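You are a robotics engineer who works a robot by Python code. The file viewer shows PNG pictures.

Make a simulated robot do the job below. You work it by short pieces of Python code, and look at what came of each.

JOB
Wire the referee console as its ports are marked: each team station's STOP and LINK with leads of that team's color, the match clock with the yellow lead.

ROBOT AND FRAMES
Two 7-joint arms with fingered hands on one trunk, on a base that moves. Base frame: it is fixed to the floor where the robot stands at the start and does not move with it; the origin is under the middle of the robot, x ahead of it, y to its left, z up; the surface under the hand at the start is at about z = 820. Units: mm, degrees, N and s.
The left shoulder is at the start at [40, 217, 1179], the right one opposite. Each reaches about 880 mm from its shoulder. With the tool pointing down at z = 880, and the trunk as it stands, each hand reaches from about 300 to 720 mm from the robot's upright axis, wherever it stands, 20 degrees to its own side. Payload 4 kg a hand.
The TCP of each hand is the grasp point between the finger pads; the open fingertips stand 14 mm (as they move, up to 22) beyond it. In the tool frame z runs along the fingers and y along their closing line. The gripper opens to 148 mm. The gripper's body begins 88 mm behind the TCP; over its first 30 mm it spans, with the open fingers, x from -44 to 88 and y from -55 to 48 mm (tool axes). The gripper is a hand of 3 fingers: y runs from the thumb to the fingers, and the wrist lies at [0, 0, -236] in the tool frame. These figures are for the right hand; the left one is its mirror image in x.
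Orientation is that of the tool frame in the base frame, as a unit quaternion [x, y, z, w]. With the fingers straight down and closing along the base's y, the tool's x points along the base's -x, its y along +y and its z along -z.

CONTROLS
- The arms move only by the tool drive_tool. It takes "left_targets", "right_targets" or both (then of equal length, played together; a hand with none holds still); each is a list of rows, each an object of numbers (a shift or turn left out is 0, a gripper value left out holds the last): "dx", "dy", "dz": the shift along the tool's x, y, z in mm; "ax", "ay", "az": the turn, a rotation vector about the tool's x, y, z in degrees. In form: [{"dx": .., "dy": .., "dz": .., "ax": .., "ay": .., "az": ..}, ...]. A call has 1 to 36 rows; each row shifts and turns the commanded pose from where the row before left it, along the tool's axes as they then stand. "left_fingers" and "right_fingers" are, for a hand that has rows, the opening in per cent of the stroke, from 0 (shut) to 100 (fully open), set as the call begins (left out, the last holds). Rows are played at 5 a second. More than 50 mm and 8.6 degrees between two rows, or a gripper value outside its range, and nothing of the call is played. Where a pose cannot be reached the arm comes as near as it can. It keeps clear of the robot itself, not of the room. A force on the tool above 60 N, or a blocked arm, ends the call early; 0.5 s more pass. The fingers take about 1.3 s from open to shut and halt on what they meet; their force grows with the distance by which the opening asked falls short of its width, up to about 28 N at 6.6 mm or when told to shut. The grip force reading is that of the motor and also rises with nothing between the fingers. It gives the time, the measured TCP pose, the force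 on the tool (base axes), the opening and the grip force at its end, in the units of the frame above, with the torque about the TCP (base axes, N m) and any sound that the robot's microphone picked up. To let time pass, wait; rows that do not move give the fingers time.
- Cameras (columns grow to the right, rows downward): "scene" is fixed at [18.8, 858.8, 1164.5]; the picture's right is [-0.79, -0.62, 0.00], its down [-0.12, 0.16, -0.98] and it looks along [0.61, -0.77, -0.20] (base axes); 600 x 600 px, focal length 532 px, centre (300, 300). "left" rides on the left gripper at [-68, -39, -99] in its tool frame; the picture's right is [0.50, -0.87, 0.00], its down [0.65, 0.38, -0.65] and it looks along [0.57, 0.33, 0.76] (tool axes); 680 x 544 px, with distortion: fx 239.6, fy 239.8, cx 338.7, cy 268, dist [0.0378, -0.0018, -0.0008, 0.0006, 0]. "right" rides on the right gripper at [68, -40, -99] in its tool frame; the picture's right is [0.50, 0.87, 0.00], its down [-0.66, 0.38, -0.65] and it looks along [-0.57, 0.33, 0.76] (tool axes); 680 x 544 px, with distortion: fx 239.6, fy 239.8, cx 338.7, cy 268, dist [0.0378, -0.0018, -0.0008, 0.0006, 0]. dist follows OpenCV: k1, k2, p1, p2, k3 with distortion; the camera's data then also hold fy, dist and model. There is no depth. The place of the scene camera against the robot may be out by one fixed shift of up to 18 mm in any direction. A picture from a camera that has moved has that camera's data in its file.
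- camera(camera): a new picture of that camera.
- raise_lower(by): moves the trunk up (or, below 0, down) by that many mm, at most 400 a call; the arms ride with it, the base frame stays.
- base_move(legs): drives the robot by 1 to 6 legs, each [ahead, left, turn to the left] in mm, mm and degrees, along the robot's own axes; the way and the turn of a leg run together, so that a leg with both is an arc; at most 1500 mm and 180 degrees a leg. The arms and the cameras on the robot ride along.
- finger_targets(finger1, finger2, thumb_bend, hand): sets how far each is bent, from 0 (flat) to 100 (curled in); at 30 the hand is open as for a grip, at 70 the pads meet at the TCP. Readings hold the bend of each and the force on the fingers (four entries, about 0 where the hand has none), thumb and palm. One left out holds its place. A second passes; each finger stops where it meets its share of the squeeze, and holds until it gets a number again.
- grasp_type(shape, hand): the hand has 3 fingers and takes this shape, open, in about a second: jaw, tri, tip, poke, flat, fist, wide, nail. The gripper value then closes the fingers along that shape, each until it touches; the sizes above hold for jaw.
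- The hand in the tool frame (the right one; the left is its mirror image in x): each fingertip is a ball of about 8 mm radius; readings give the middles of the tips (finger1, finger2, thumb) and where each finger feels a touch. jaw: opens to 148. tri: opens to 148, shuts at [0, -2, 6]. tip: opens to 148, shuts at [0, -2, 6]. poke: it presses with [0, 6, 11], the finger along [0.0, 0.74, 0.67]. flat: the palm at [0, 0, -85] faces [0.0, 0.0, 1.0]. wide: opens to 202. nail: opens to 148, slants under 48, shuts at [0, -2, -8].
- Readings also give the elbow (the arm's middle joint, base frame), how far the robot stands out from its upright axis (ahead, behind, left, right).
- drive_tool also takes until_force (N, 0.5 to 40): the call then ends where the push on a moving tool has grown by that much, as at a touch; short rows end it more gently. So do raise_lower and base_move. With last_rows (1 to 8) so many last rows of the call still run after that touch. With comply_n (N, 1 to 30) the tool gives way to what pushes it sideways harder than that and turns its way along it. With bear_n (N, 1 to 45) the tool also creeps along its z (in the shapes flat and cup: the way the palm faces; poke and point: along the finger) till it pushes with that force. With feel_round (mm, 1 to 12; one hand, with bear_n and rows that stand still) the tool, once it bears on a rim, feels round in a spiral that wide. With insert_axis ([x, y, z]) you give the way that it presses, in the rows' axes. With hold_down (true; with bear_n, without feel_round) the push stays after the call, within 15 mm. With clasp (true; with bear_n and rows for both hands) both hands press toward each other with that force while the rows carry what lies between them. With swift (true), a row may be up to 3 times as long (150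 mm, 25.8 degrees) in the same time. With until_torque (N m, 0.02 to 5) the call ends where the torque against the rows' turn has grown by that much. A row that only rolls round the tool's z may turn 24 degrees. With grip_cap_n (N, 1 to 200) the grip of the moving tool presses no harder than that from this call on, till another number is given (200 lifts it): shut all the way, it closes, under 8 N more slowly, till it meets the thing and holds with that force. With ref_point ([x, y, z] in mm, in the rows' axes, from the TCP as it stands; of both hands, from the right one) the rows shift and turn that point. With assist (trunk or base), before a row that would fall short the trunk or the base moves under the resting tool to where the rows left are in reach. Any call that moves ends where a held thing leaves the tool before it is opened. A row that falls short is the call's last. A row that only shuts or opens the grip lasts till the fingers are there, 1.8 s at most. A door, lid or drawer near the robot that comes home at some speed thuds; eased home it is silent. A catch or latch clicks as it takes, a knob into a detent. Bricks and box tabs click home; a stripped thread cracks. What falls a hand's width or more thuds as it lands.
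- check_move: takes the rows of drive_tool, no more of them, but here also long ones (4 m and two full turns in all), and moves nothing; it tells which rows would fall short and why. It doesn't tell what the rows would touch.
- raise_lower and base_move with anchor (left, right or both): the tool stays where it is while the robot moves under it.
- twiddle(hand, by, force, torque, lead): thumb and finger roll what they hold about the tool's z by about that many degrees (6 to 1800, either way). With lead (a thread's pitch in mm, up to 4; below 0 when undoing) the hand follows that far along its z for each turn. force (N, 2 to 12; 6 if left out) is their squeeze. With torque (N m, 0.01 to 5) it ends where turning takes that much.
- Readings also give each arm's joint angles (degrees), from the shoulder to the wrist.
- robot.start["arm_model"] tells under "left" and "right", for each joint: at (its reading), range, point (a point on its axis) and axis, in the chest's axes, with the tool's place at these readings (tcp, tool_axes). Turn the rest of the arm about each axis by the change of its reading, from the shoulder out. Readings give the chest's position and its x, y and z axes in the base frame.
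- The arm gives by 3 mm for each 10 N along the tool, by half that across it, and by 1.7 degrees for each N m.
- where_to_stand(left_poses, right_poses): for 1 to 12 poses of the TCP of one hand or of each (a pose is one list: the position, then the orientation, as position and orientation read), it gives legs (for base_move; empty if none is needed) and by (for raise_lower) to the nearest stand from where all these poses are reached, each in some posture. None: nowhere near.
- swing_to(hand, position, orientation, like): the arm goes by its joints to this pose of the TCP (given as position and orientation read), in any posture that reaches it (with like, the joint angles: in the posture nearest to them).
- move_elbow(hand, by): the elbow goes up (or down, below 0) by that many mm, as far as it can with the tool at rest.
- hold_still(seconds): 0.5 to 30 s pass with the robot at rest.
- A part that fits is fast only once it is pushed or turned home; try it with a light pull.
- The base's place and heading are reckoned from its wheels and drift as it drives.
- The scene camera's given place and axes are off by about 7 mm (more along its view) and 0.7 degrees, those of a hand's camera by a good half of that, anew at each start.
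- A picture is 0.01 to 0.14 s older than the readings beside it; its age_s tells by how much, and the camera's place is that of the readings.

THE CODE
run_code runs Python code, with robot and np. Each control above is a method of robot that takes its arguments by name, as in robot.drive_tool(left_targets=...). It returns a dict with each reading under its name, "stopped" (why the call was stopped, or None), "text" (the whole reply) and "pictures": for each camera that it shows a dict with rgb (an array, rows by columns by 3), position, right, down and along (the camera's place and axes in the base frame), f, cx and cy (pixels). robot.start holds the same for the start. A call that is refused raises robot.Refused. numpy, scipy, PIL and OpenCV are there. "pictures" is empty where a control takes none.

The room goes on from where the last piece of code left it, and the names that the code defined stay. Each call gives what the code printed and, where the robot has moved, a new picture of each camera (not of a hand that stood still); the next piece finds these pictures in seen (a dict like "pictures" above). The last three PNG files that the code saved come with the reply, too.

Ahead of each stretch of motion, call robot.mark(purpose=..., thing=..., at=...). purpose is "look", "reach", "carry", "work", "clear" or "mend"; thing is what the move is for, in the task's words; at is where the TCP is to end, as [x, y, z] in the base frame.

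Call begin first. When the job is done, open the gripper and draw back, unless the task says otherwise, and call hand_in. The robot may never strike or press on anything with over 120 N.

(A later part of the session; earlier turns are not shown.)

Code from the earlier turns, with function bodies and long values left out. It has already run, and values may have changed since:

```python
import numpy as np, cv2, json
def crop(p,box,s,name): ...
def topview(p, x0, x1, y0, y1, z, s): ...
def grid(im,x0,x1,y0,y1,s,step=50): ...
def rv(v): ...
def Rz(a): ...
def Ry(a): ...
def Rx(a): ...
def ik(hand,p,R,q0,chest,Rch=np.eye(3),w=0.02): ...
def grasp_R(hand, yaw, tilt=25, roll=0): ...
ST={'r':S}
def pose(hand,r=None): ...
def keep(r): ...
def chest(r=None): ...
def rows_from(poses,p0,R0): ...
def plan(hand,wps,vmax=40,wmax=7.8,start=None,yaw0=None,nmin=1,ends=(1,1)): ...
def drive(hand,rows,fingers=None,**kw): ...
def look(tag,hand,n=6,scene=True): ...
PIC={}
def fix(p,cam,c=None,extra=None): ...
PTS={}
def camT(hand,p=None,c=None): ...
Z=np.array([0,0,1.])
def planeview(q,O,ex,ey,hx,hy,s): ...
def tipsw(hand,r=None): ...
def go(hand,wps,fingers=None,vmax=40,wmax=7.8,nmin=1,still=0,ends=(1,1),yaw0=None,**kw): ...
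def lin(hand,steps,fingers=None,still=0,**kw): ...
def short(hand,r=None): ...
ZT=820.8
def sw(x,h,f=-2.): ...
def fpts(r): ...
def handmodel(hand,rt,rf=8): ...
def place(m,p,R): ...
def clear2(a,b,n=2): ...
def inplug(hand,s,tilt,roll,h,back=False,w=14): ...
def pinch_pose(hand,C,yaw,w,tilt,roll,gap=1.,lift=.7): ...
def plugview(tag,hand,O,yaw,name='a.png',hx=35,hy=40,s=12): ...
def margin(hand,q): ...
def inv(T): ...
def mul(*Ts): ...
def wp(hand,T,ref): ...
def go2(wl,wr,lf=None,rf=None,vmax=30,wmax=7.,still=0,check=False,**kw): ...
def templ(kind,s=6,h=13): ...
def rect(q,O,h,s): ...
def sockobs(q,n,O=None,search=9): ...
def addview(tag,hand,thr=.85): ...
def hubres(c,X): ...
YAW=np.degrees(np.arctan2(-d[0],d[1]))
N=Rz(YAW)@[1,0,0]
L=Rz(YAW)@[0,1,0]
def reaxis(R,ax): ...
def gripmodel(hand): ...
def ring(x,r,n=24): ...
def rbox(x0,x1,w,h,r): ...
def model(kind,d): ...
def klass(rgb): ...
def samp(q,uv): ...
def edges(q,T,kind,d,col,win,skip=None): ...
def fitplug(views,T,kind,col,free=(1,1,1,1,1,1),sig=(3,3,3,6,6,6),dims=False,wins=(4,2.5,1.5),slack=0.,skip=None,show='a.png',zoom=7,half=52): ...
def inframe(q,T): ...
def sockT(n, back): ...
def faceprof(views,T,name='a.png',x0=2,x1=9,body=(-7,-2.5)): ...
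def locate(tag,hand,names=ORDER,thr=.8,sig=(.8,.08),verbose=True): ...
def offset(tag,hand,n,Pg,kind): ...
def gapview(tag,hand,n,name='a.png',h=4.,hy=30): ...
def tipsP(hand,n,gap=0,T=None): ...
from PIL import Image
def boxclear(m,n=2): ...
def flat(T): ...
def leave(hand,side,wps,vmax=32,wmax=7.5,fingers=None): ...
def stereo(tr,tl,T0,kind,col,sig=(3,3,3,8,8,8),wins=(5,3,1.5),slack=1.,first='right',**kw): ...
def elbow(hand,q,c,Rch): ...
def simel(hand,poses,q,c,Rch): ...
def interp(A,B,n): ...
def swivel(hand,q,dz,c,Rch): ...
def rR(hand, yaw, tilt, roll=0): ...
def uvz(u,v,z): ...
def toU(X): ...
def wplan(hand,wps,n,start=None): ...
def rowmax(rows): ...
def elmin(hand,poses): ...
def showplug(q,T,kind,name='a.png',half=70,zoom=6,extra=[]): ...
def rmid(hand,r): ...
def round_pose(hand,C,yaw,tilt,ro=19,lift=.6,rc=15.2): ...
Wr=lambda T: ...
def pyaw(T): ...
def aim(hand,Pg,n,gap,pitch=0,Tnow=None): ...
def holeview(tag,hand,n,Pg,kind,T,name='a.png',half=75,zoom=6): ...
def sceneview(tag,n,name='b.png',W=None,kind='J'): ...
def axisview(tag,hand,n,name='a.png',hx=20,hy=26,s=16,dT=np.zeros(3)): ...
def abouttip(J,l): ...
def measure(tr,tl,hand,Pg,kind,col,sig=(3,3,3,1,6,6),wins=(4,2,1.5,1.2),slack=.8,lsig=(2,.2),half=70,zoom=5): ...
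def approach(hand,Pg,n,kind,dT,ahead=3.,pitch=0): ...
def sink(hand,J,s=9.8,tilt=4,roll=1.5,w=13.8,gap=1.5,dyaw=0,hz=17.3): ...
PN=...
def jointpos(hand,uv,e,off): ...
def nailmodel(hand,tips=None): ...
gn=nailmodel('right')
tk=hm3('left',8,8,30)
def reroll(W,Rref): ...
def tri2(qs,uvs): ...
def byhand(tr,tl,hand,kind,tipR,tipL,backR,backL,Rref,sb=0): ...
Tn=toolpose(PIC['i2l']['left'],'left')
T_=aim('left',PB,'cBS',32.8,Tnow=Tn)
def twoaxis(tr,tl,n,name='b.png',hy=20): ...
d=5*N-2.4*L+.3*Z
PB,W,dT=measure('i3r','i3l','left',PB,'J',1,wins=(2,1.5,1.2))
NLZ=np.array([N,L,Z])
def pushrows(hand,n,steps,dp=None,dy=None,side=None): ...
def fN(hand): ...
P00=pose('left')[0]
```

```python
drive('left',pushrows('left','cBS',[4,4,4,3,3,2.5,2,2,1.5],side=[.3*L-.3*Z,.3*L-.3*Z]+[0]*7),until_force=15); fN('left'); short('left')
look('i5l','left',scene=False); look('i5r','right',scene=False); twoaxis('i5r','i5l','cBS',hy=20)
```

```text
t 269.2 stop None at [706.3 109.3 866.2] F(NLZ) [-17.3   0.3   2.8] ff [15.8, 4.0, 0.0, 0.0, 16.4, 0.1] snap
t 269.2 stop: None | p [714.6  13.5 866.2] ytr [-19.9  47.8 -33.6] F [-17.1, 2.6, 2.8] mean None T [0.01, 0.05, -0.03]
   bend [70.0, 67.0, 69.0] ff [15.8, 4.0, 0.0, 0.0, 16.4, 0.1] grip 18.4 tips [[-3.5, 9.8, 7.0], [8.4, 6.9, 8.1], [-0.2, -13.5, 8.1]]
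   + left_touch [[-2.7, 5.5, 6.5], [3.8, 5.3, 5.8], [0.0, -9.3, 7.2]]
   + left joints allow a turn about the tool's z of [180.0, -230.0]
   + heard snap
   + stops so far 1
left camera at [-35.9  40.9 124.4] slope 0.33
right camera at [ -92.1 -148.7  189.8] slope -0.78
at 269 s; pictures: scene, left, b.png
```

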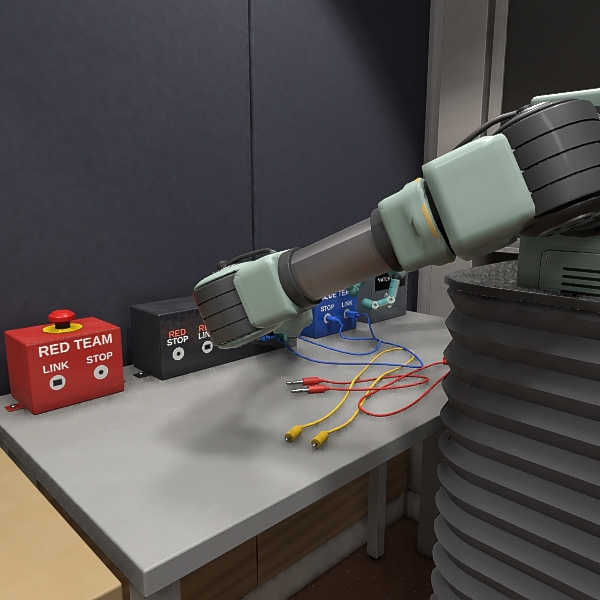

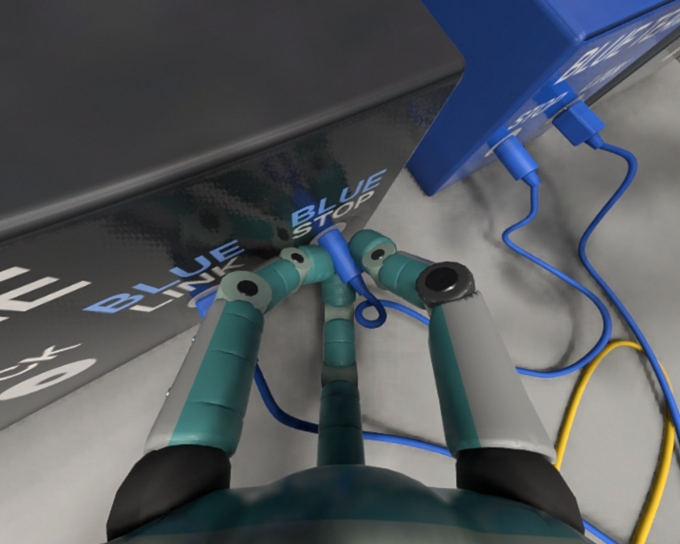

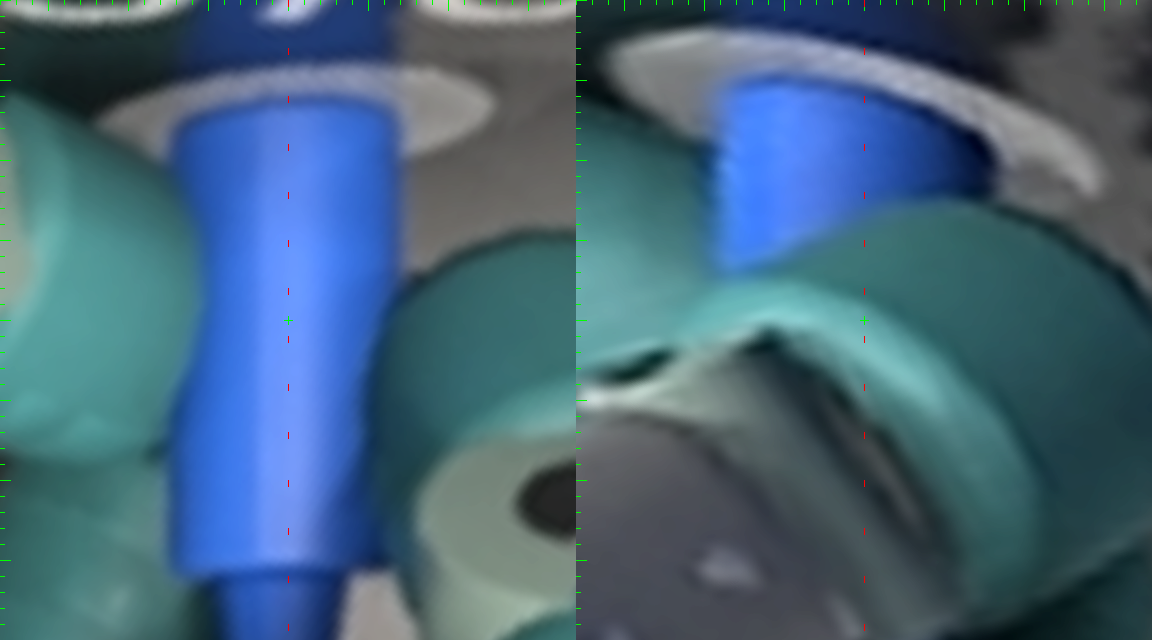

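```python
drive('left',pushrows('left','cBS',[-3,-3,-2.5,-1.5,-1])+[dict(dx=0.)]*2,until_force=21); fN('left')
look('i6l','left',scene=False); look('i6r','right',scene=False); twoaxis('i6r','i6l','cBS',hy=20)
x0,x1,y0,y1=280,740,-330,420
Image.fromarray(grid(topview(fix(PIC['i6r']['right'],'right'),x0,x1,y0,y1,ZT+3,1.5),x0,x1,y0,y1,1.5)).save('a.png')
```

```text
t 270.7 stop None at [705.6 109.4 865.5] F(NLZ) [ 1.6 -2.7  0.1] ff [11.2, 9.5, 0.0, 0.0, 19.8, 0.0]
left camera at [-38.7  40.9 124.2] slope 0.33
right camera at [ -90.2 -150.1  189.1] slope -0.79
at 271 s; pictures: scene, b.png, a.png
```

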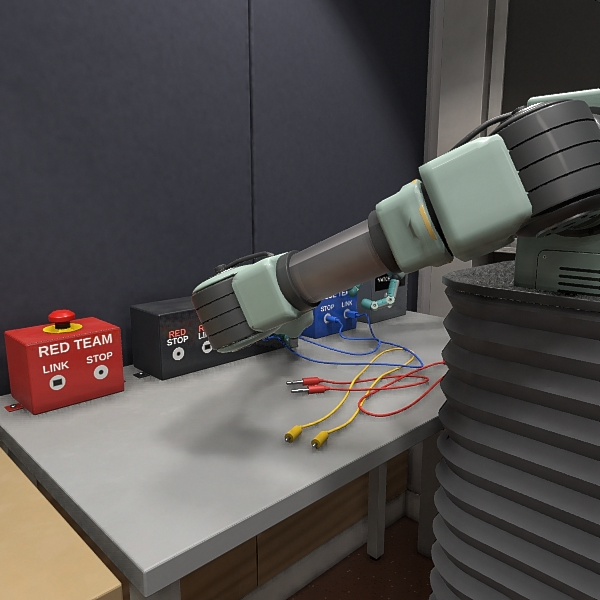

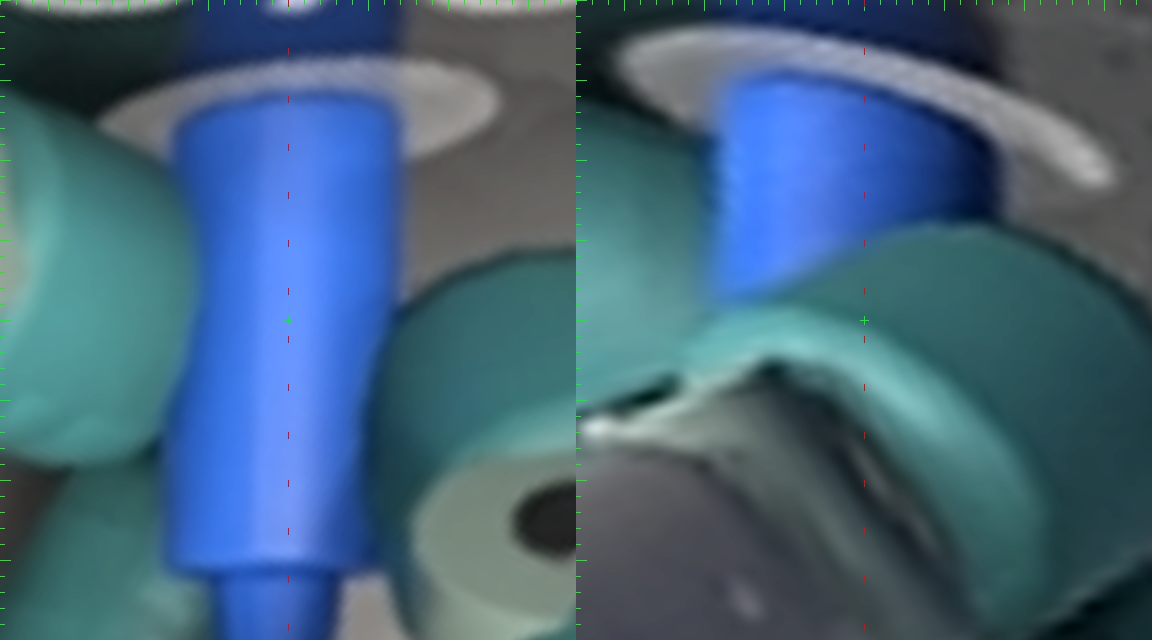

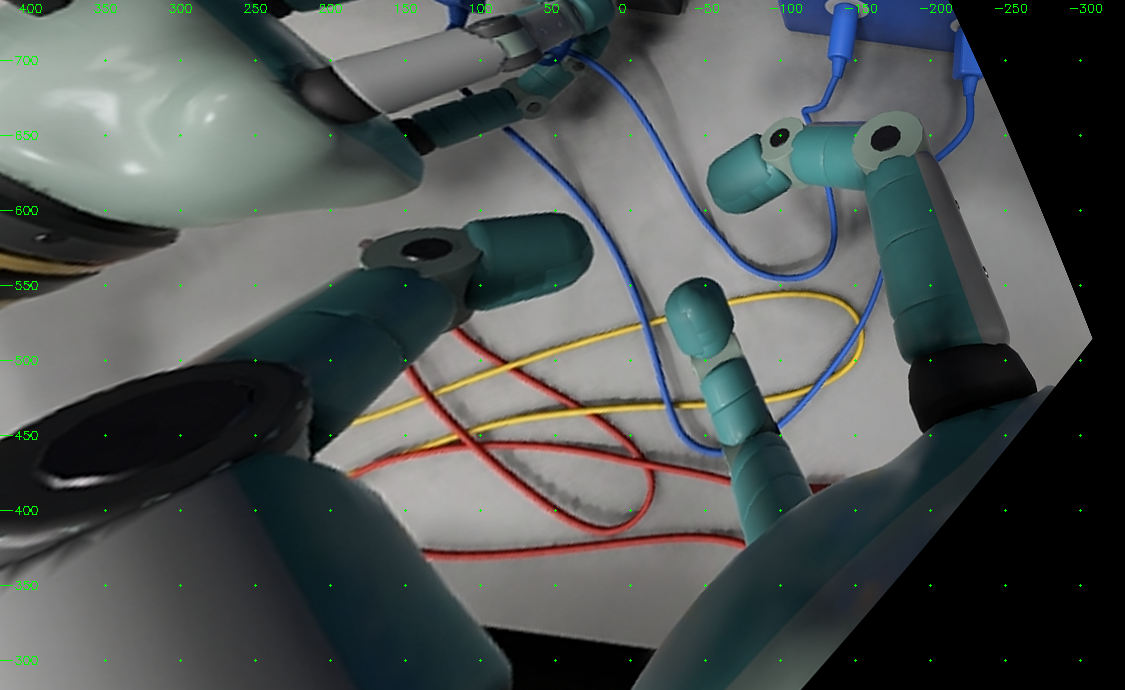

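```python
drive('left',pushrows('left','cBS',[-1.8,-1.5])+[dict(dx=0.)]*2,until_force=3.5); fN('left')
look('i7l','left',scene=False); look('i7r','right',scene=False); twoaxis('i7r','i7l','cBS',hy=20)
q=fix(PIC['h3l']['left'],'left'); x0,x1,y0,y1=360,620,-40,240
Image.fromarray(grid(topview(q,x0,x1,y0,y1,ZT+6.9,3),x0,x1,y0,y1,3,20)).save('a.png')
q=fix(PIC['c0l']['left'],'left'); x0,x1,y0,y1=330,620,-200,380
Image.fromarray(grid(topview(q,x0,x1,y0,y1,ZT+4,2.2),x0,x1,y0,y1,2.2,50)).save('c.png')
```

```text
t 271.9 stop stopped in row 3 (left hand): the force on the tool changed by as much as was asked; the commanded pose now lies on the row's line, as far along as the tool got at [705.4 109.6 865.7] F(NLZ) [ 0.5 -2.2  0.1] ff [11.9, 7.2, 0.0, 0.0, 17.7, 0.0]
left camera at [-39.2  41.3 124. ] slope 0.33
right camera at [ -90.7 -150.3  189.4] slope -0.79
at 272 s; pictures: scene, b.png, a.png, c.png
```

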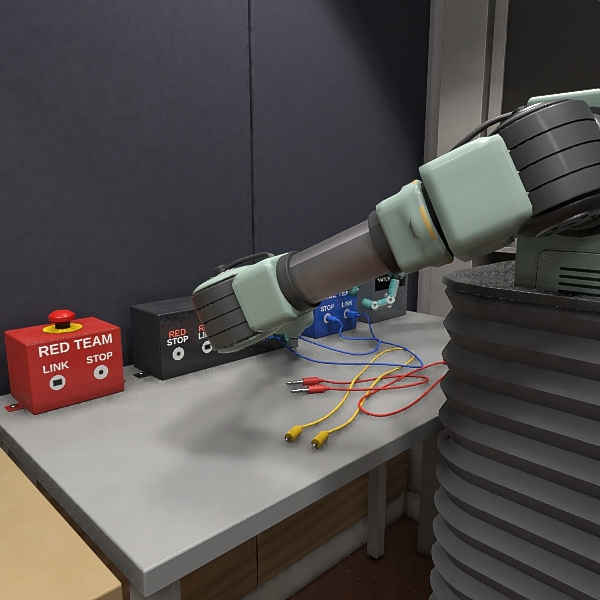

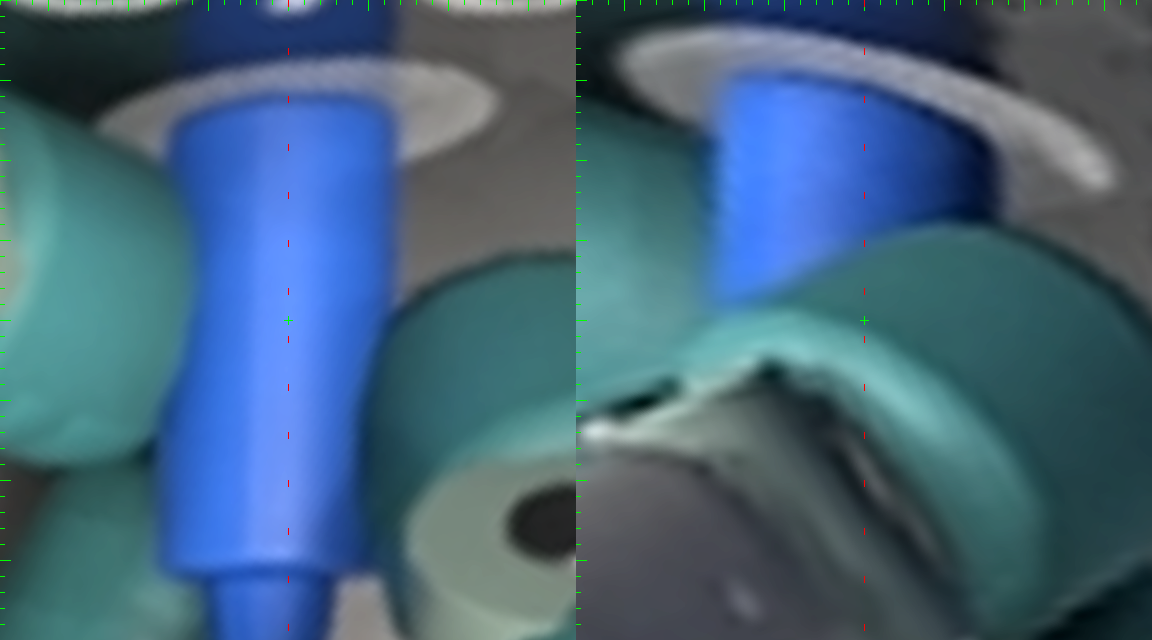

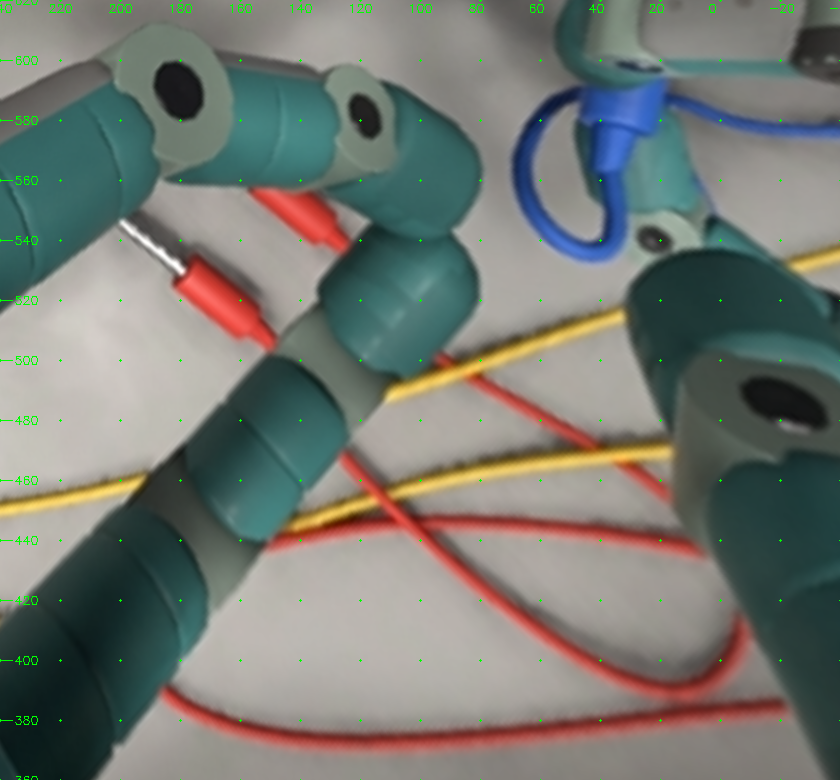

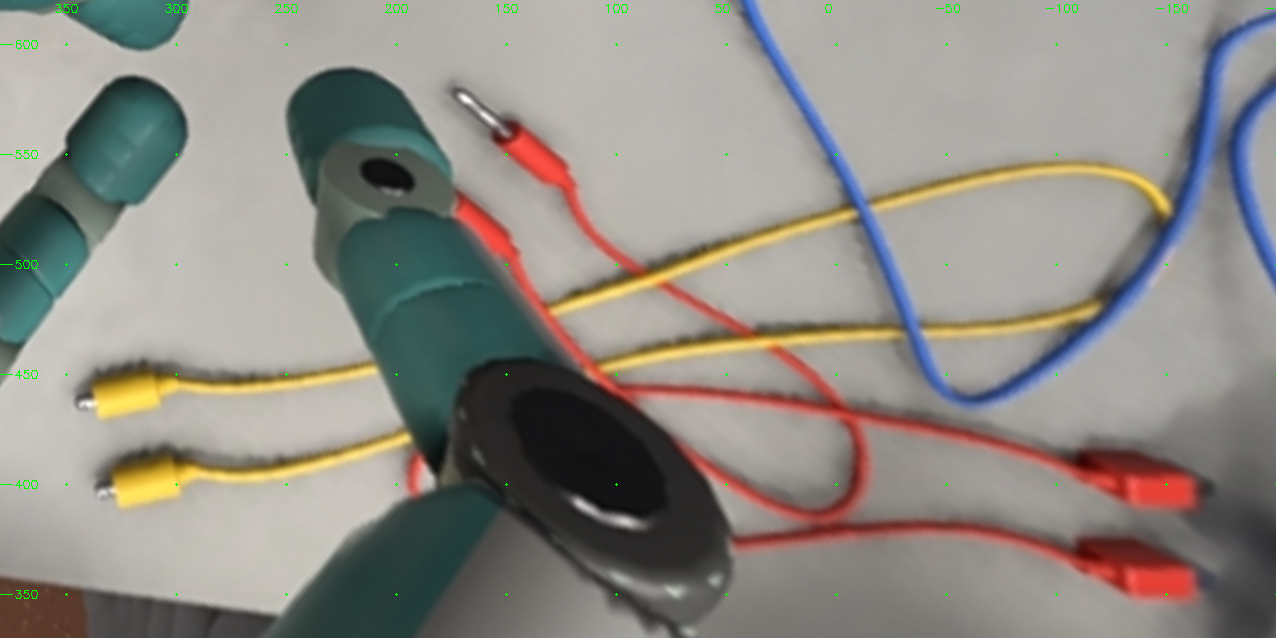

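```python
PNn=(np.array([14.5,-4.,-7.5]),np.diag([1.,-1,-1]))
c,Rch=chest()
def ikbest(hand,T,seeds):
    o=[]
    for s in seeds:
        q,e=ik(hand,*T,np.array(s,float),c,Rch); o.append((q.round(),round(e,1),round(margin(hand,q)),elbow(hand,q,c,Rch)[0].round()))
    return o
qr=np.array(ST['r']['right_joint angles']); ql=np.array([96,52,-110,119,-114,31,-15.]); print(qr)
Tpick=(np.array([520,167,ZT+2]),grasp_R('right',49,0,0)); ps,_=plan('right',[(Tpick[0]+80*Z,49,0,0),(Tpick[0],49,0,0)]); print(elmin('right',ps)[1:])
for top in ((uvz(440,50,1320),20,45,20),(uvz(440,50,1320),20,0,45),(uvz(450,60,1320),0,60,45),(uvz(450,60,1320),20,30,45)):
  for zH,pit in ((1170,8),):
    TpH=(uvz(570,290,zH),Rz(YAW)@Rz(-10)@Ry(pit)@Rx(-45)); TA=mul(TpH,(np.zeros(3),Rx(90)),inv(PNn)); TB=mul(TpH,inplug('left',21,34,0,-2,w=13.8))
    p2,_=plan('right',[(uvz(470,170,920),45,0,0),(uvz(440,60,1100),30,top[2]/2,top[3]/2),top,(uvz(520,220,1300),-5,top[2]/3,45),wp('right',TA,0)],start=Tpick)
    o=simel('right',ps+p2,qr,c,Rch); print(top[1:],len(p2),'err',round(max(x[1] for x in o),1),'margin',[round(margin('right',x[0])) for x in o[::3]],'elbow v',round(min(x[2][1] for x in o)),o[-1][0].round())
print(ikbest('left',TB,[ql]),ikbest('left',(TB[0]-70*TB[1][:,2],TB[1]),[ql]))
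```

```text
[  82.8   51.2  -92.7  106.6 -105.2   43.4  -38.2]
(array([  92.,   -7., -116.,   81., -105.,   76.,  -82.]), np.float64(0.0), 16)
(20, 45, 20) 26 err 0.0 margin [40, 45, 39, 20, 16, 26, 28, 15, 18, 24, 36, 44, 36] elbow v -337 [105.  10. -84.  81. -81.  67. -26.]
(20, 0, 45) 24 err 0.0 margin [40, 45, 39, 20, 16, 26, 35, 38, 50, 46, 46, 36, 33] elbow v -337 [112.  10. -97.  81. -65.  57. -29.]
(0, 60, 45) 27 err 0.0 margin [40, 45, 39, 20, 16, 26, 28, 15, 8, 3, 17, 43, 36, 33] elbow v -366 [100.  10. -77.  81. -90.  73. -25.]
(20, 30, 45) 24 err 0.0 margin [40, 45, 39, 20, 16, 26, 31, 25, 31, 37, 46, 37, 34] elbow v -338 [109.  11. -91.  81. -73.  61. -27.]
[(array([114.,  61., -93., 112., -81.,  63., -49.]), np.float64(0.0), 32, array([ 275.,  654., 1258.]))] [(array([119.,  67., -90., 109., -78.,  75., -57.]), np.float64(0.0), 35, array([ 241.,  672., 1262.]))]
at 272 s; pictures: none, as the robot has not moved
```

```python
TpH=(uvz(570,290,1170),Rz(YAW)@Rz(-10)@Ry(8)@Rx(-45)); TB=mul(TpH,inplug('left',21,34,0,-2,w=13.8))
def nailpose(hand,J,s=14.5,h=2.,dy=4.):
    yaw=pyaw(J); R=grasp_R(hand,yaw,0,0); C=J[0]-s*J[1][:,0]; P_=C+dy*R[:,1]; P_[2]=ZT+h; return P_,R
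J=(np.array([529.5,178.5,ZT+6.9]),Rz(49.5)); Pn_,Rn_=nailpose('right',J)
Tl=pose('left'); wl=[wp('left',(Tl[0]+4*Tl[1][:,1]-60*Tl[1][:,2],Tl[1]),0),(uvz(570,300,1060),-12,30,-40),wp('left',(TB[0]-110*TB[1][:,2],TB[1]),0)]
wr=[(uvz(560,60,935),10,12,25),(Pn_+50*Z,49.5,0,0)]
robot.mark(purpose='clear',thing='second plug of the blue STOP lead',at=wl[-1][0].round().tolist())
keep(robot.finger_targets(finger1=69,finger2=66,thumb_bend=59,hand='left')); fN('left'); print(ST['r']['left_fingertips'])
if max(ST['r']['left_finger forces'])<4:
    leave('left',4*pose('left')[1][:,1],wl[:1],vmax=22); fN('left')
    pl,pr=go2(wl[1:],wr,vmax=32,wmax=7,check=True)
    print([clear2(place(gn,*a),place(tk,*b),1)[0][1] for a,b in zip(pr,pl)])
```

```text
t 273.3 stop None at [703.3 113.  862.7] F(NLZ) [-0.8  2.7 -3.9] ff [6.3, 0.0, 0.0, 0.0, 0.1, 0.0]
[[-8.0, 5.6, 6.7], [12.8, 4.8, 7.7], [-0.8, -33.2, 8.3]]
at 273 s; pictures: scene, left
```

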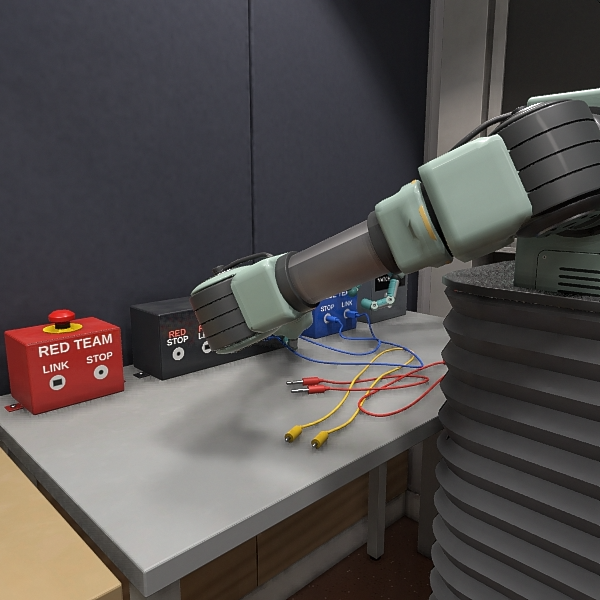

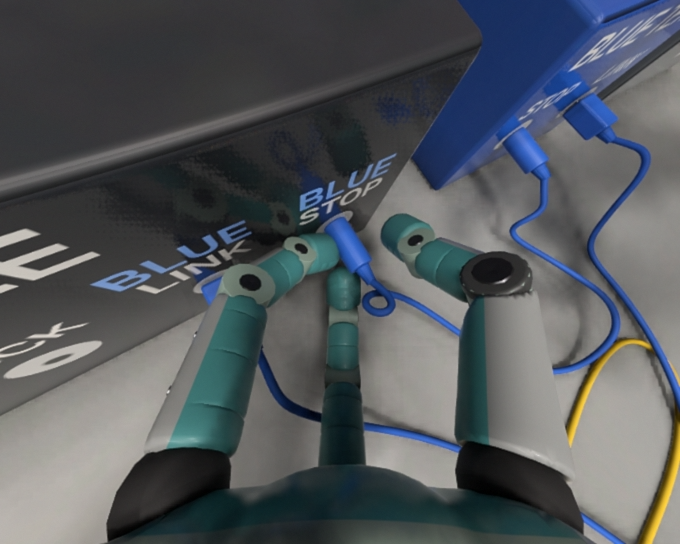

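```python
Tl=pose('left'); wl[0]=wp('left',(Tl[0]+7*Tl[1][:,1]-55*Tl[1][:,2],Tl[1]),0)
lin('left',[4*Tl[1][:,1],3*Tl[1][:,1]]); fN('left')
if max(ST['r']['left_finger forces'])<1.5:
    go('left',wl[:1],vmax=24,ends=(1,0)); fN('left')
    pl,pr=go2(wl[1:],wr,vmax=32,wmax=7,check=True)
    print([clear2(place(gn,*a),place(tk,*b),1)[0][1] for a,b in zip(pr,pl)])
```

```text
t 274.5 stop None at [705.3 114.8 862. ] F(NLZ) [-0.1  1.5  0. ] ff [0.0, 0.1, 0.0, 0.0, 0.0, 0.0]
t 275.7 stop None at [668.3 147.8 889.9] F(NLZ) [ 0.   0.  -1.1] ff [0.1, 0.1, 0.0, 0.1, 0.0, 0.1]
16 every row is in reach
left fingertips at the last pose, as now bent (base frame): [[564.0, 302.0, 1239.0], [543.0, 301.0, 1231.0], [551.0, 277.0, 1260.0]]
right fingertips at the last pose, as now bent (base frame): [[550.0, 172.0, 880.0], [518.0, 136.0, 880.0], [502.0, 181.0, 880.0]]
[93.1, 102.4, 112.1, 119.4, 129.2, 133.9, 129.4, 118.7, 113.8, 110.6, 115.5, 129.0, 119.8, 117.5, 126.1, 131.0]
at 276 s; pictures: scene, left
```

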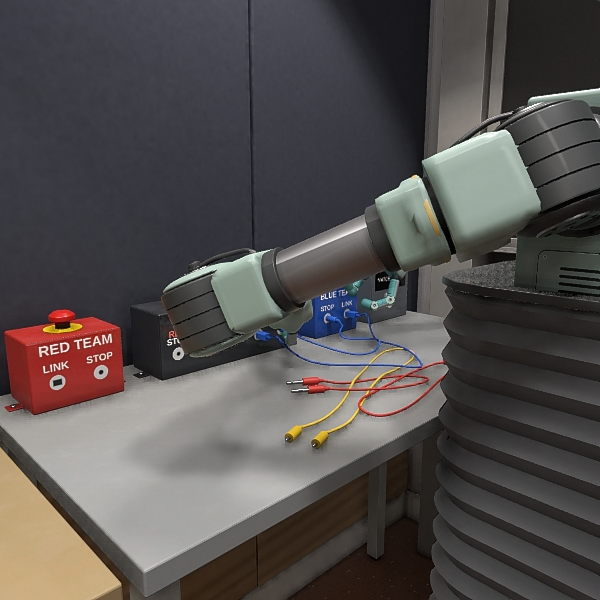

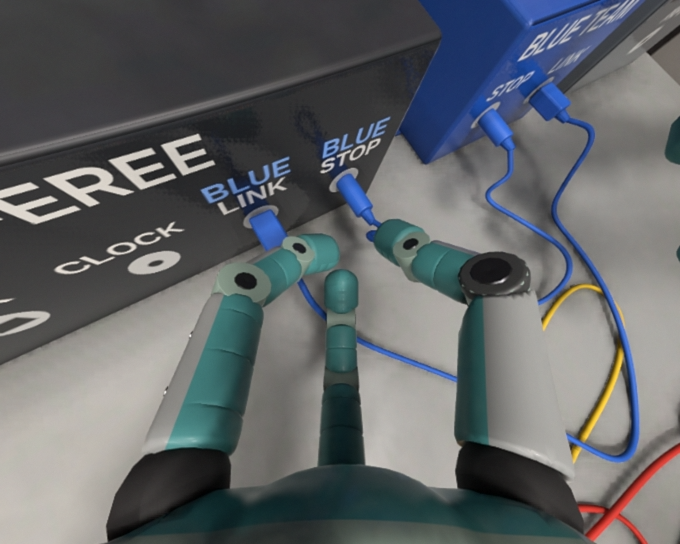

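```python
robot.mark(purpose='reach',thing='first plug of the red STOP lead',at=Pn_.round().tolist())
go2(wl[1:],wr,rf=18,vmax=32,wmax=7); short('right'); short('left'); print(ST['r']['left_joint angles'],ST['r']['right_joint angles'])
look('p1r','right')
def tablefit(tag,hand,J,kind,col,wins=(6,4,2,1.5),**kw):
    return fitplug([fix(PIC[tag][hand],hand)],J,kind,col,free=(1,1,0,0,0,1),sig=(4,4,1,1,1,6),wins=wins,**kw)
J=tablefit('p1r','right',J,'J',2); print(J[0],pyaw(J))
```

```text
t 280.3 stop: None | p [522.4 163.7 872.2] ytr [49.3  0.  -0.3] F [0.0, -0.4, 0.0] mean None T [-0.04, 0.04, 0.01]
   bend [68.0, 68.0, 56.0] ff [0.0, 0.0, 0.1, 0.0, 0.1, 0.0] grip 0.0 tips [[18.4, 11.3, -7.9], [-18.1, 9.1, -7.4], [-0.3, -22.5, -8.0]]
   + left joints allow a turn about the tool's z of [110.0, -230.0]
   + right joints allow a turn about the tool's z of [280.0, -80.0]
   + stops so far 1
t 280.3 stop: None | p [ 554.6  301.3 1243.8] ytr [ -9.6  22.7 -44.2] F [-0.3, -0.3, 0.1] mean None T [0.0, -0.02, 0.0]
   bend [69.0, 66.0, 59.0] ff [0.1, 0.1, 0.1, 0.1, 0.0, 0.1] grip 0.1 tips [[-8.4, 4.7, 6.5], [13.4, 7.0, 5.7], [0.4, -29.2, 5.7]]
   + left joints allow a turn about the tool's z of [110.0, -230.0]
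   + right joints allow a turn about the tool's z of [280.0, -80.0]
   + stops so far 1
[105.0, 66.5, -64.0, 107.4, -88.0, 92.3, -58.9] [97.3, -4.7, -112.6, 85.6, -103.5, 79.9, -83.2]
fit n [146] rms px 0.41 d [-0.5 -0.5 -0.  -0.  -0.   1.1] +- [0.1 0.  0.  0.  0.  0.1]
[529.5 177.8 827.7] 50.603836842344734
at 280 s; pictures: scene, right, left, a.png
```

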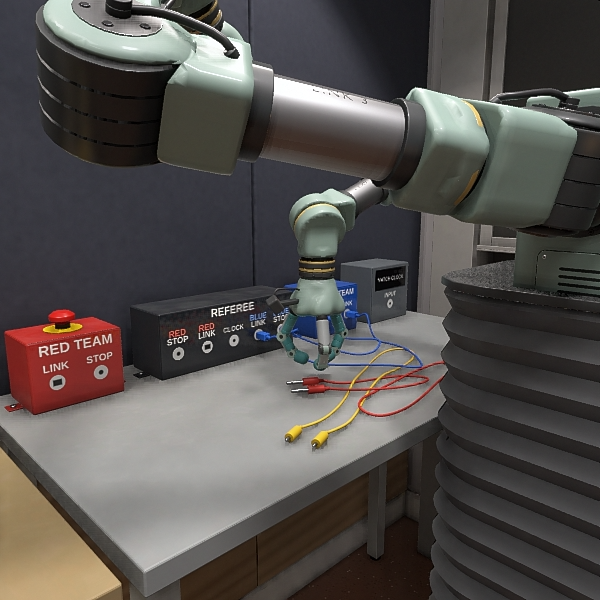

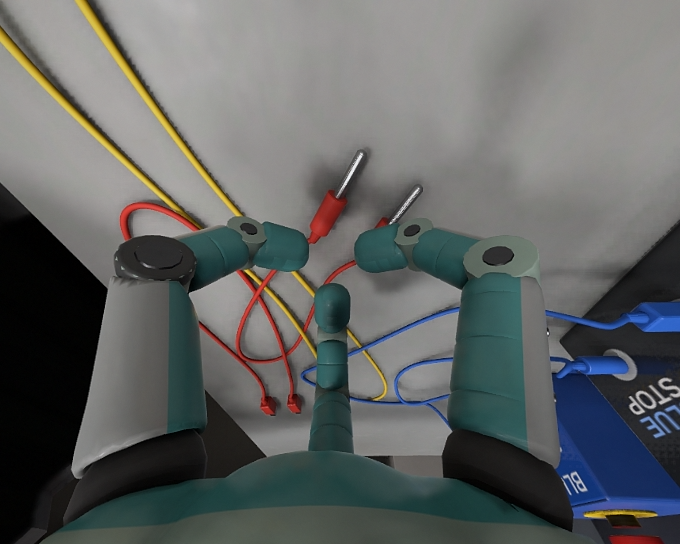

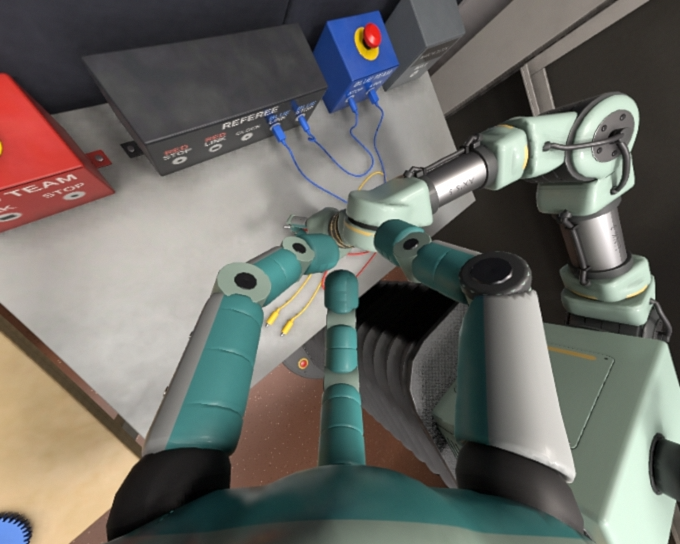

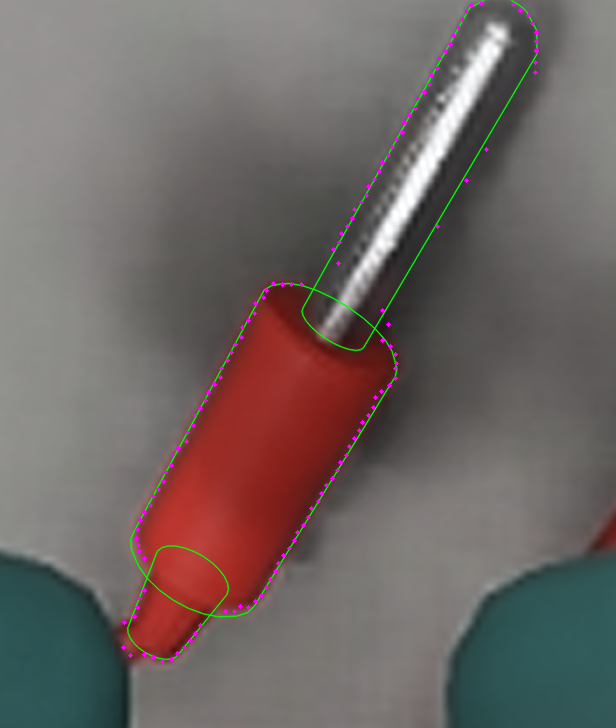

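```python
def nailpick(hand,J,s=13.,dy=4.5,cap=5):
    P_,R_=nailpose(hand,J,s,dy=dy); p,R=pose(hand); II=interp((p,R),(P_,R_),100)
    n=max(3,int(np.ceil((p[2]-P_[2])/11))); ps=[]
    for k in range(1,n+1):
        t=k/n; a=II[int(min(1,t*1.7)*100)-1]; ps.append((np.r_[a[0][:2],p[2]+(P_[2]-p[2])*(1-(1-t)**1.5)],a[1]))
    drive(hand,rows_from(ps,p,R))
    drive(hand,[dict(dx=0.)]*4,bear_n=3); fN(hand); print('height',pose(hand)[0][2]-ZT,(tipsw(hand)-J[0])@J[1])
    drive(hand,[dict(dx=0.)]*5,0,bear_n=3,grip_cap_n=cap); fN(hand)
    lin(hand,[8*Z]*3); short(hand)
nailpick('right',J)
look('p2r','right',scene=False)
Tn=fitplug([camT('right',PIC['p2r']['right'])],(np.array([13,-4,-7.]),PNn[1]),'J',2,free=(1,1,1,0,1,1),sig=(3,2,1.5,1,4,5),wins=(6,4,2,1.5)); print(Tn[0],Tn[1][:,0]*57.3)
```

```text
t 283.1 stop None at [498.5 232.6 819.3] F(NLZ) [-0.1  0.1  0.7] ff [0.0, 1.1, 0.1, 0.0, 1.5, 0.0]
height -1.5 [[  4.8 -16.9  -0.6]
 [-31.7 -14.9  -1. ]
 [-14.1  16.8  -0.3]]
t 284.7 stop None at [498.7 233.4 818.4] F(NLZ) [-0.1  0.1  2.4] ff [3.7, 1.6, 0.0, 0.0, 5.3, 0.0]
t 285.8 stop: None | p [524.1 163.4 842.9] ytr [51.  -0.1  0.3] F [-0.1, -0.5, 0.7] mean None T [0.02, 0.03, 0.01]
   bend [71.0, 71.0, 58.0] ff [2.6, 1.3, 0.1, 0.0, 3.5, 0.0] grip 3.5 tips [[13.7, 7.7, -9.6], [-13.7, 7.2, -9.3], [-0.2, -17.6, -7.8]]
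   + right_touch [[11.9, 3.6, -9.5], [-13.4, 1.4, -8.3], [0.6, -12.2, -7.3]]
   + right joints allow a turn about the tool's z of [280.0, -80.0]
   + stops so far 1
fit n [123] rms px 0.89 d [ -9.9  -5.4 -15.3   0.   20.8 -10.5] +- [0.3 0.2 0.6 0.  2.  0.7]
[3.1 1.4 8.3] [52.7 10.2 20.2]
at 286 s; pictures: scene, right, a.png
```

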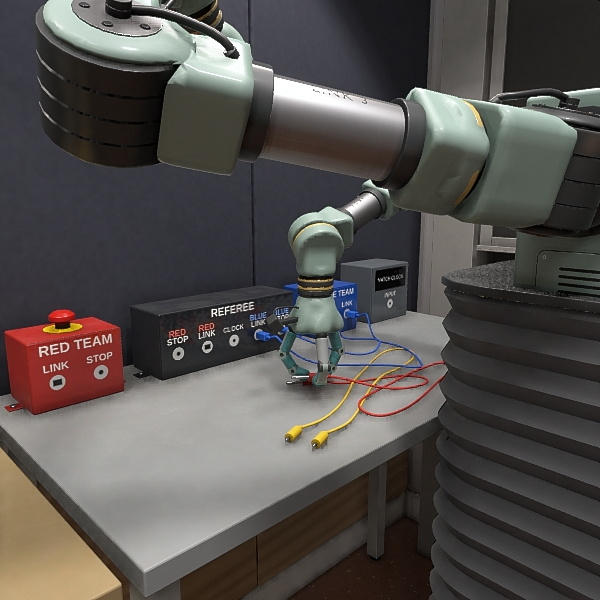

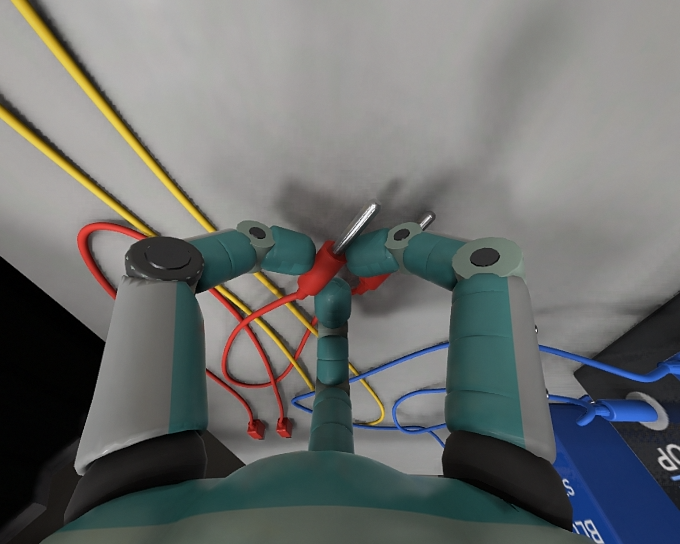

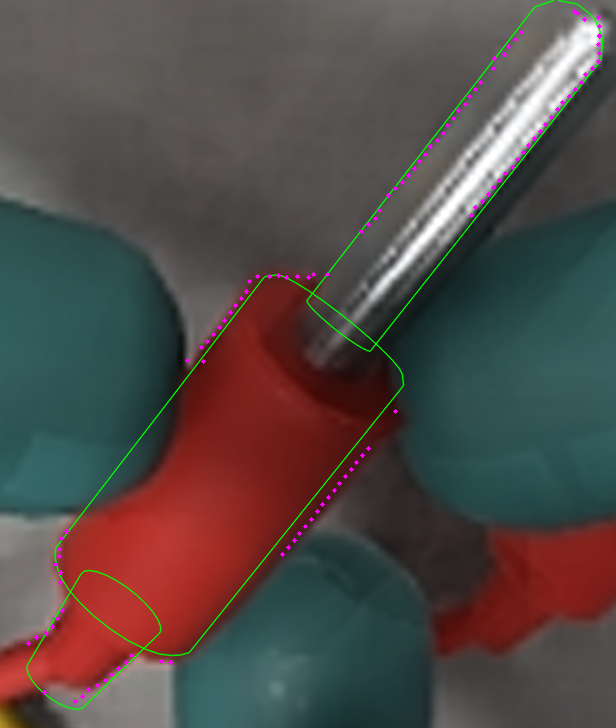

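```python
PR=fitplug([camT('right',PIC['p2r']['right'])],(np.array([10.6,-3.3,-6.5]),PN[1]),'J',2,free=(1,1,1,0,1,1),sig=(1.5,1,1,1,3,3),wins=(2,1.5),show=None); print(PR[0],PR[1][:,0]*57.3)
robot.mark(purpose='carry',thing='first plug of the red STOP lead',at=mul(TpH,(np.zeros(3),Rx(90)),inv(PR))[0].round().tolist())
go('right',[(uvz(470,180,930),45,5,3),(uvz(440,75,1060),32,18,15),(uvz(432,45,1190),24,27,25)],vmax=24,wmax=6,grip_cap_n=9); short('right')
look('p3r','right'); look('p3l','left',scene=False); crop(PIC['p3r']['scene'],(200,200,480,480),4,'a.png')
```

```text
fit n [115] rms px 0.38 d [ 0.4  0.1 -0.   0.   0.6  0.4] +- [0.2 0.2 0.4 0.  0.5 0.2]
[11.  -3.4 -6.5] [57.2  3.2 -0.8]
t 289.8 stop: None | p [ 433.   -13.2 1189.3] ytr [24.  26.8 25.2] F [0.4, 0.3, -0.3] mean None T [-0.02, -0.02, 0.0]
   bend [71.0, 72.0, 58.0] ff [4.9, 2.8, 0.1, 0.0, 7.1, 0.0] grip 6.3 tips [[13.7, 7.7, -9.6], [-13.0, 7.9, -8.7], [0.2, -16.6, -7.8]]
   + right_touch [[11.6, 2.1, -9.2], [-13.4, 1.7, -8.2], [1.3, -11.7, -7.5]]
   + right joints allow a turn about the tool's z of [230.0, -110.0]
   + stops so far 1
at 290 s; pictures: scene, right, a.png
```

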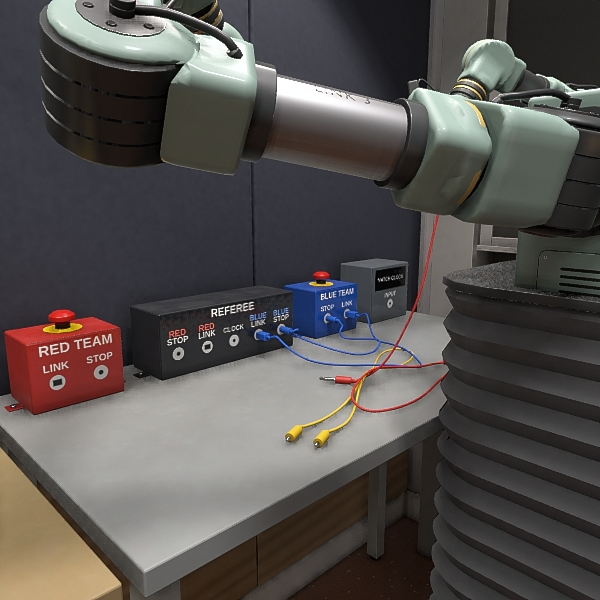

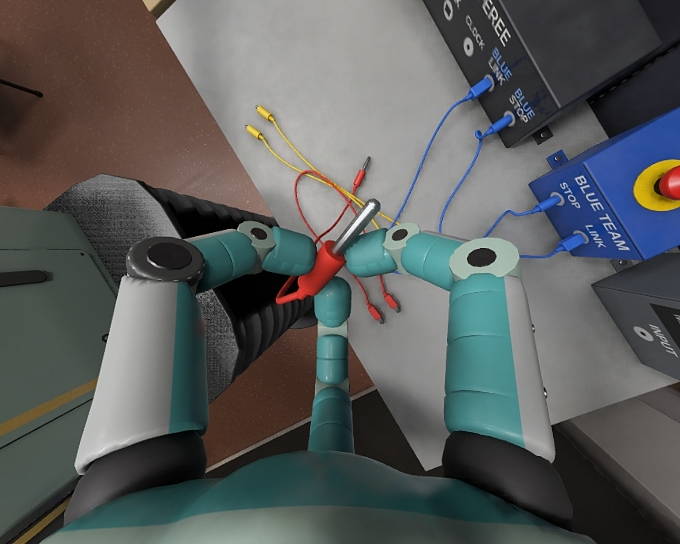

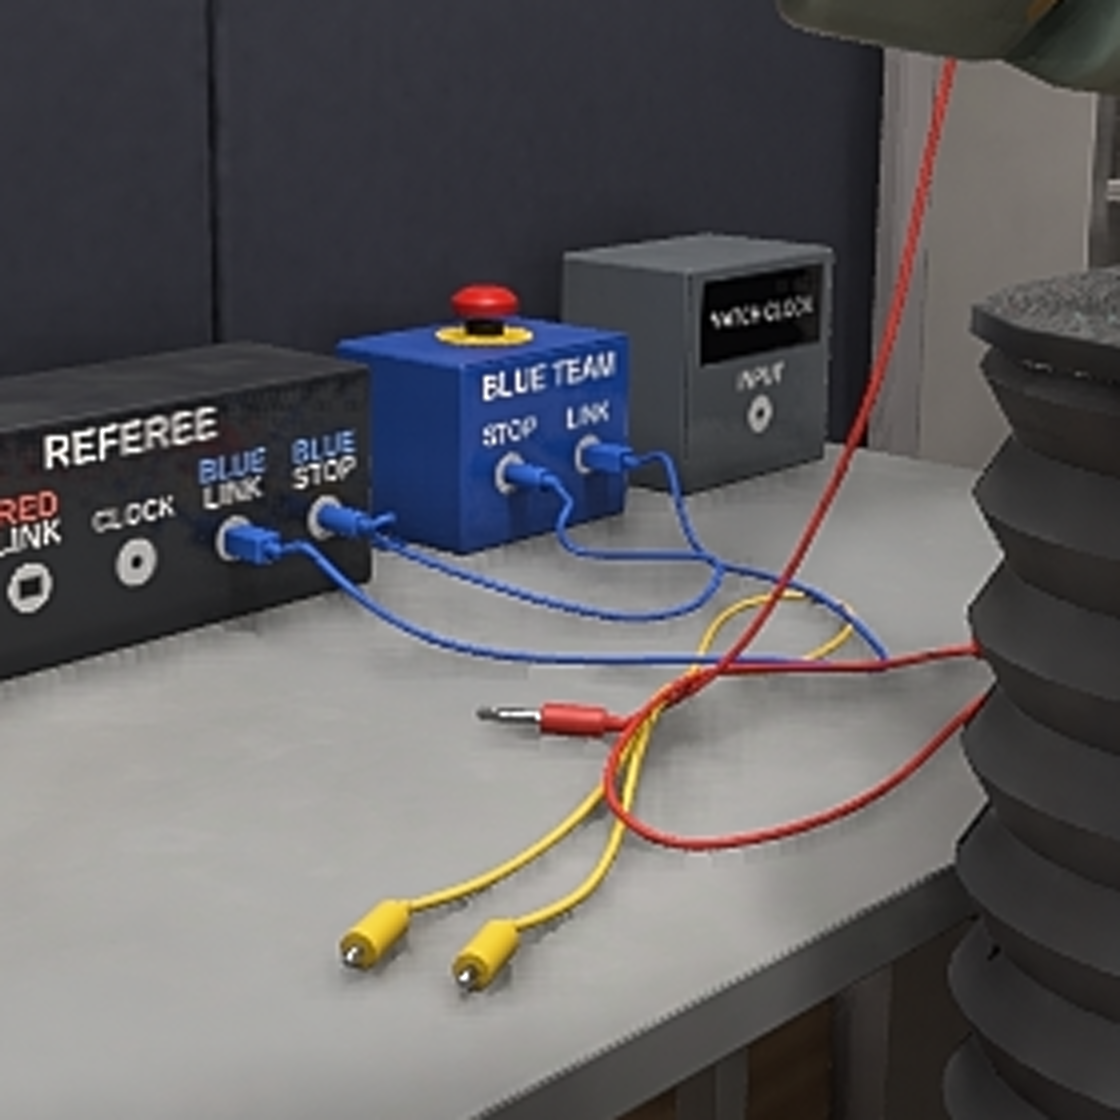

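```python
go('right',[(uvz(440,70,1280),18,30,35),(uvz(452,100,1350),12,30,42)],vmax=18,wmax=6,ends=(0,1)); short('right')
look('p4r','right'); look('p4l','left',scene=False); crop(PIC['p4r']['scene'],(200,200,480,480),4,'a.png')
```

```text
t 292.4 stop: None | p [ 461.3   39.1 1348.7] ytr [12.1 30.5 41.8] F [-0.1, 0.4, 0.1] mean None T [0.02, -0.02, -0.01]
   bend [71.0, 72.0, 58.0] ff [5.0, 2.9, 0.0, 0.0, 7.1, 0.0] grip 6.1 tips [[13.7, 7.7, -9.6], [-13.0, 7.9, -8.7], [0.2, -16.6, -7.8]]
   + right_touch [[11.3, 2.1, -9.4], [-13.7, 2.4, -7.3], [0.0, -11.6, -8.5]]
   + right joints allow a turn about the tool's z of [250.0, -130.0]
   + stops so far 1
at 295 s; pictures: scene, right, a.png
```

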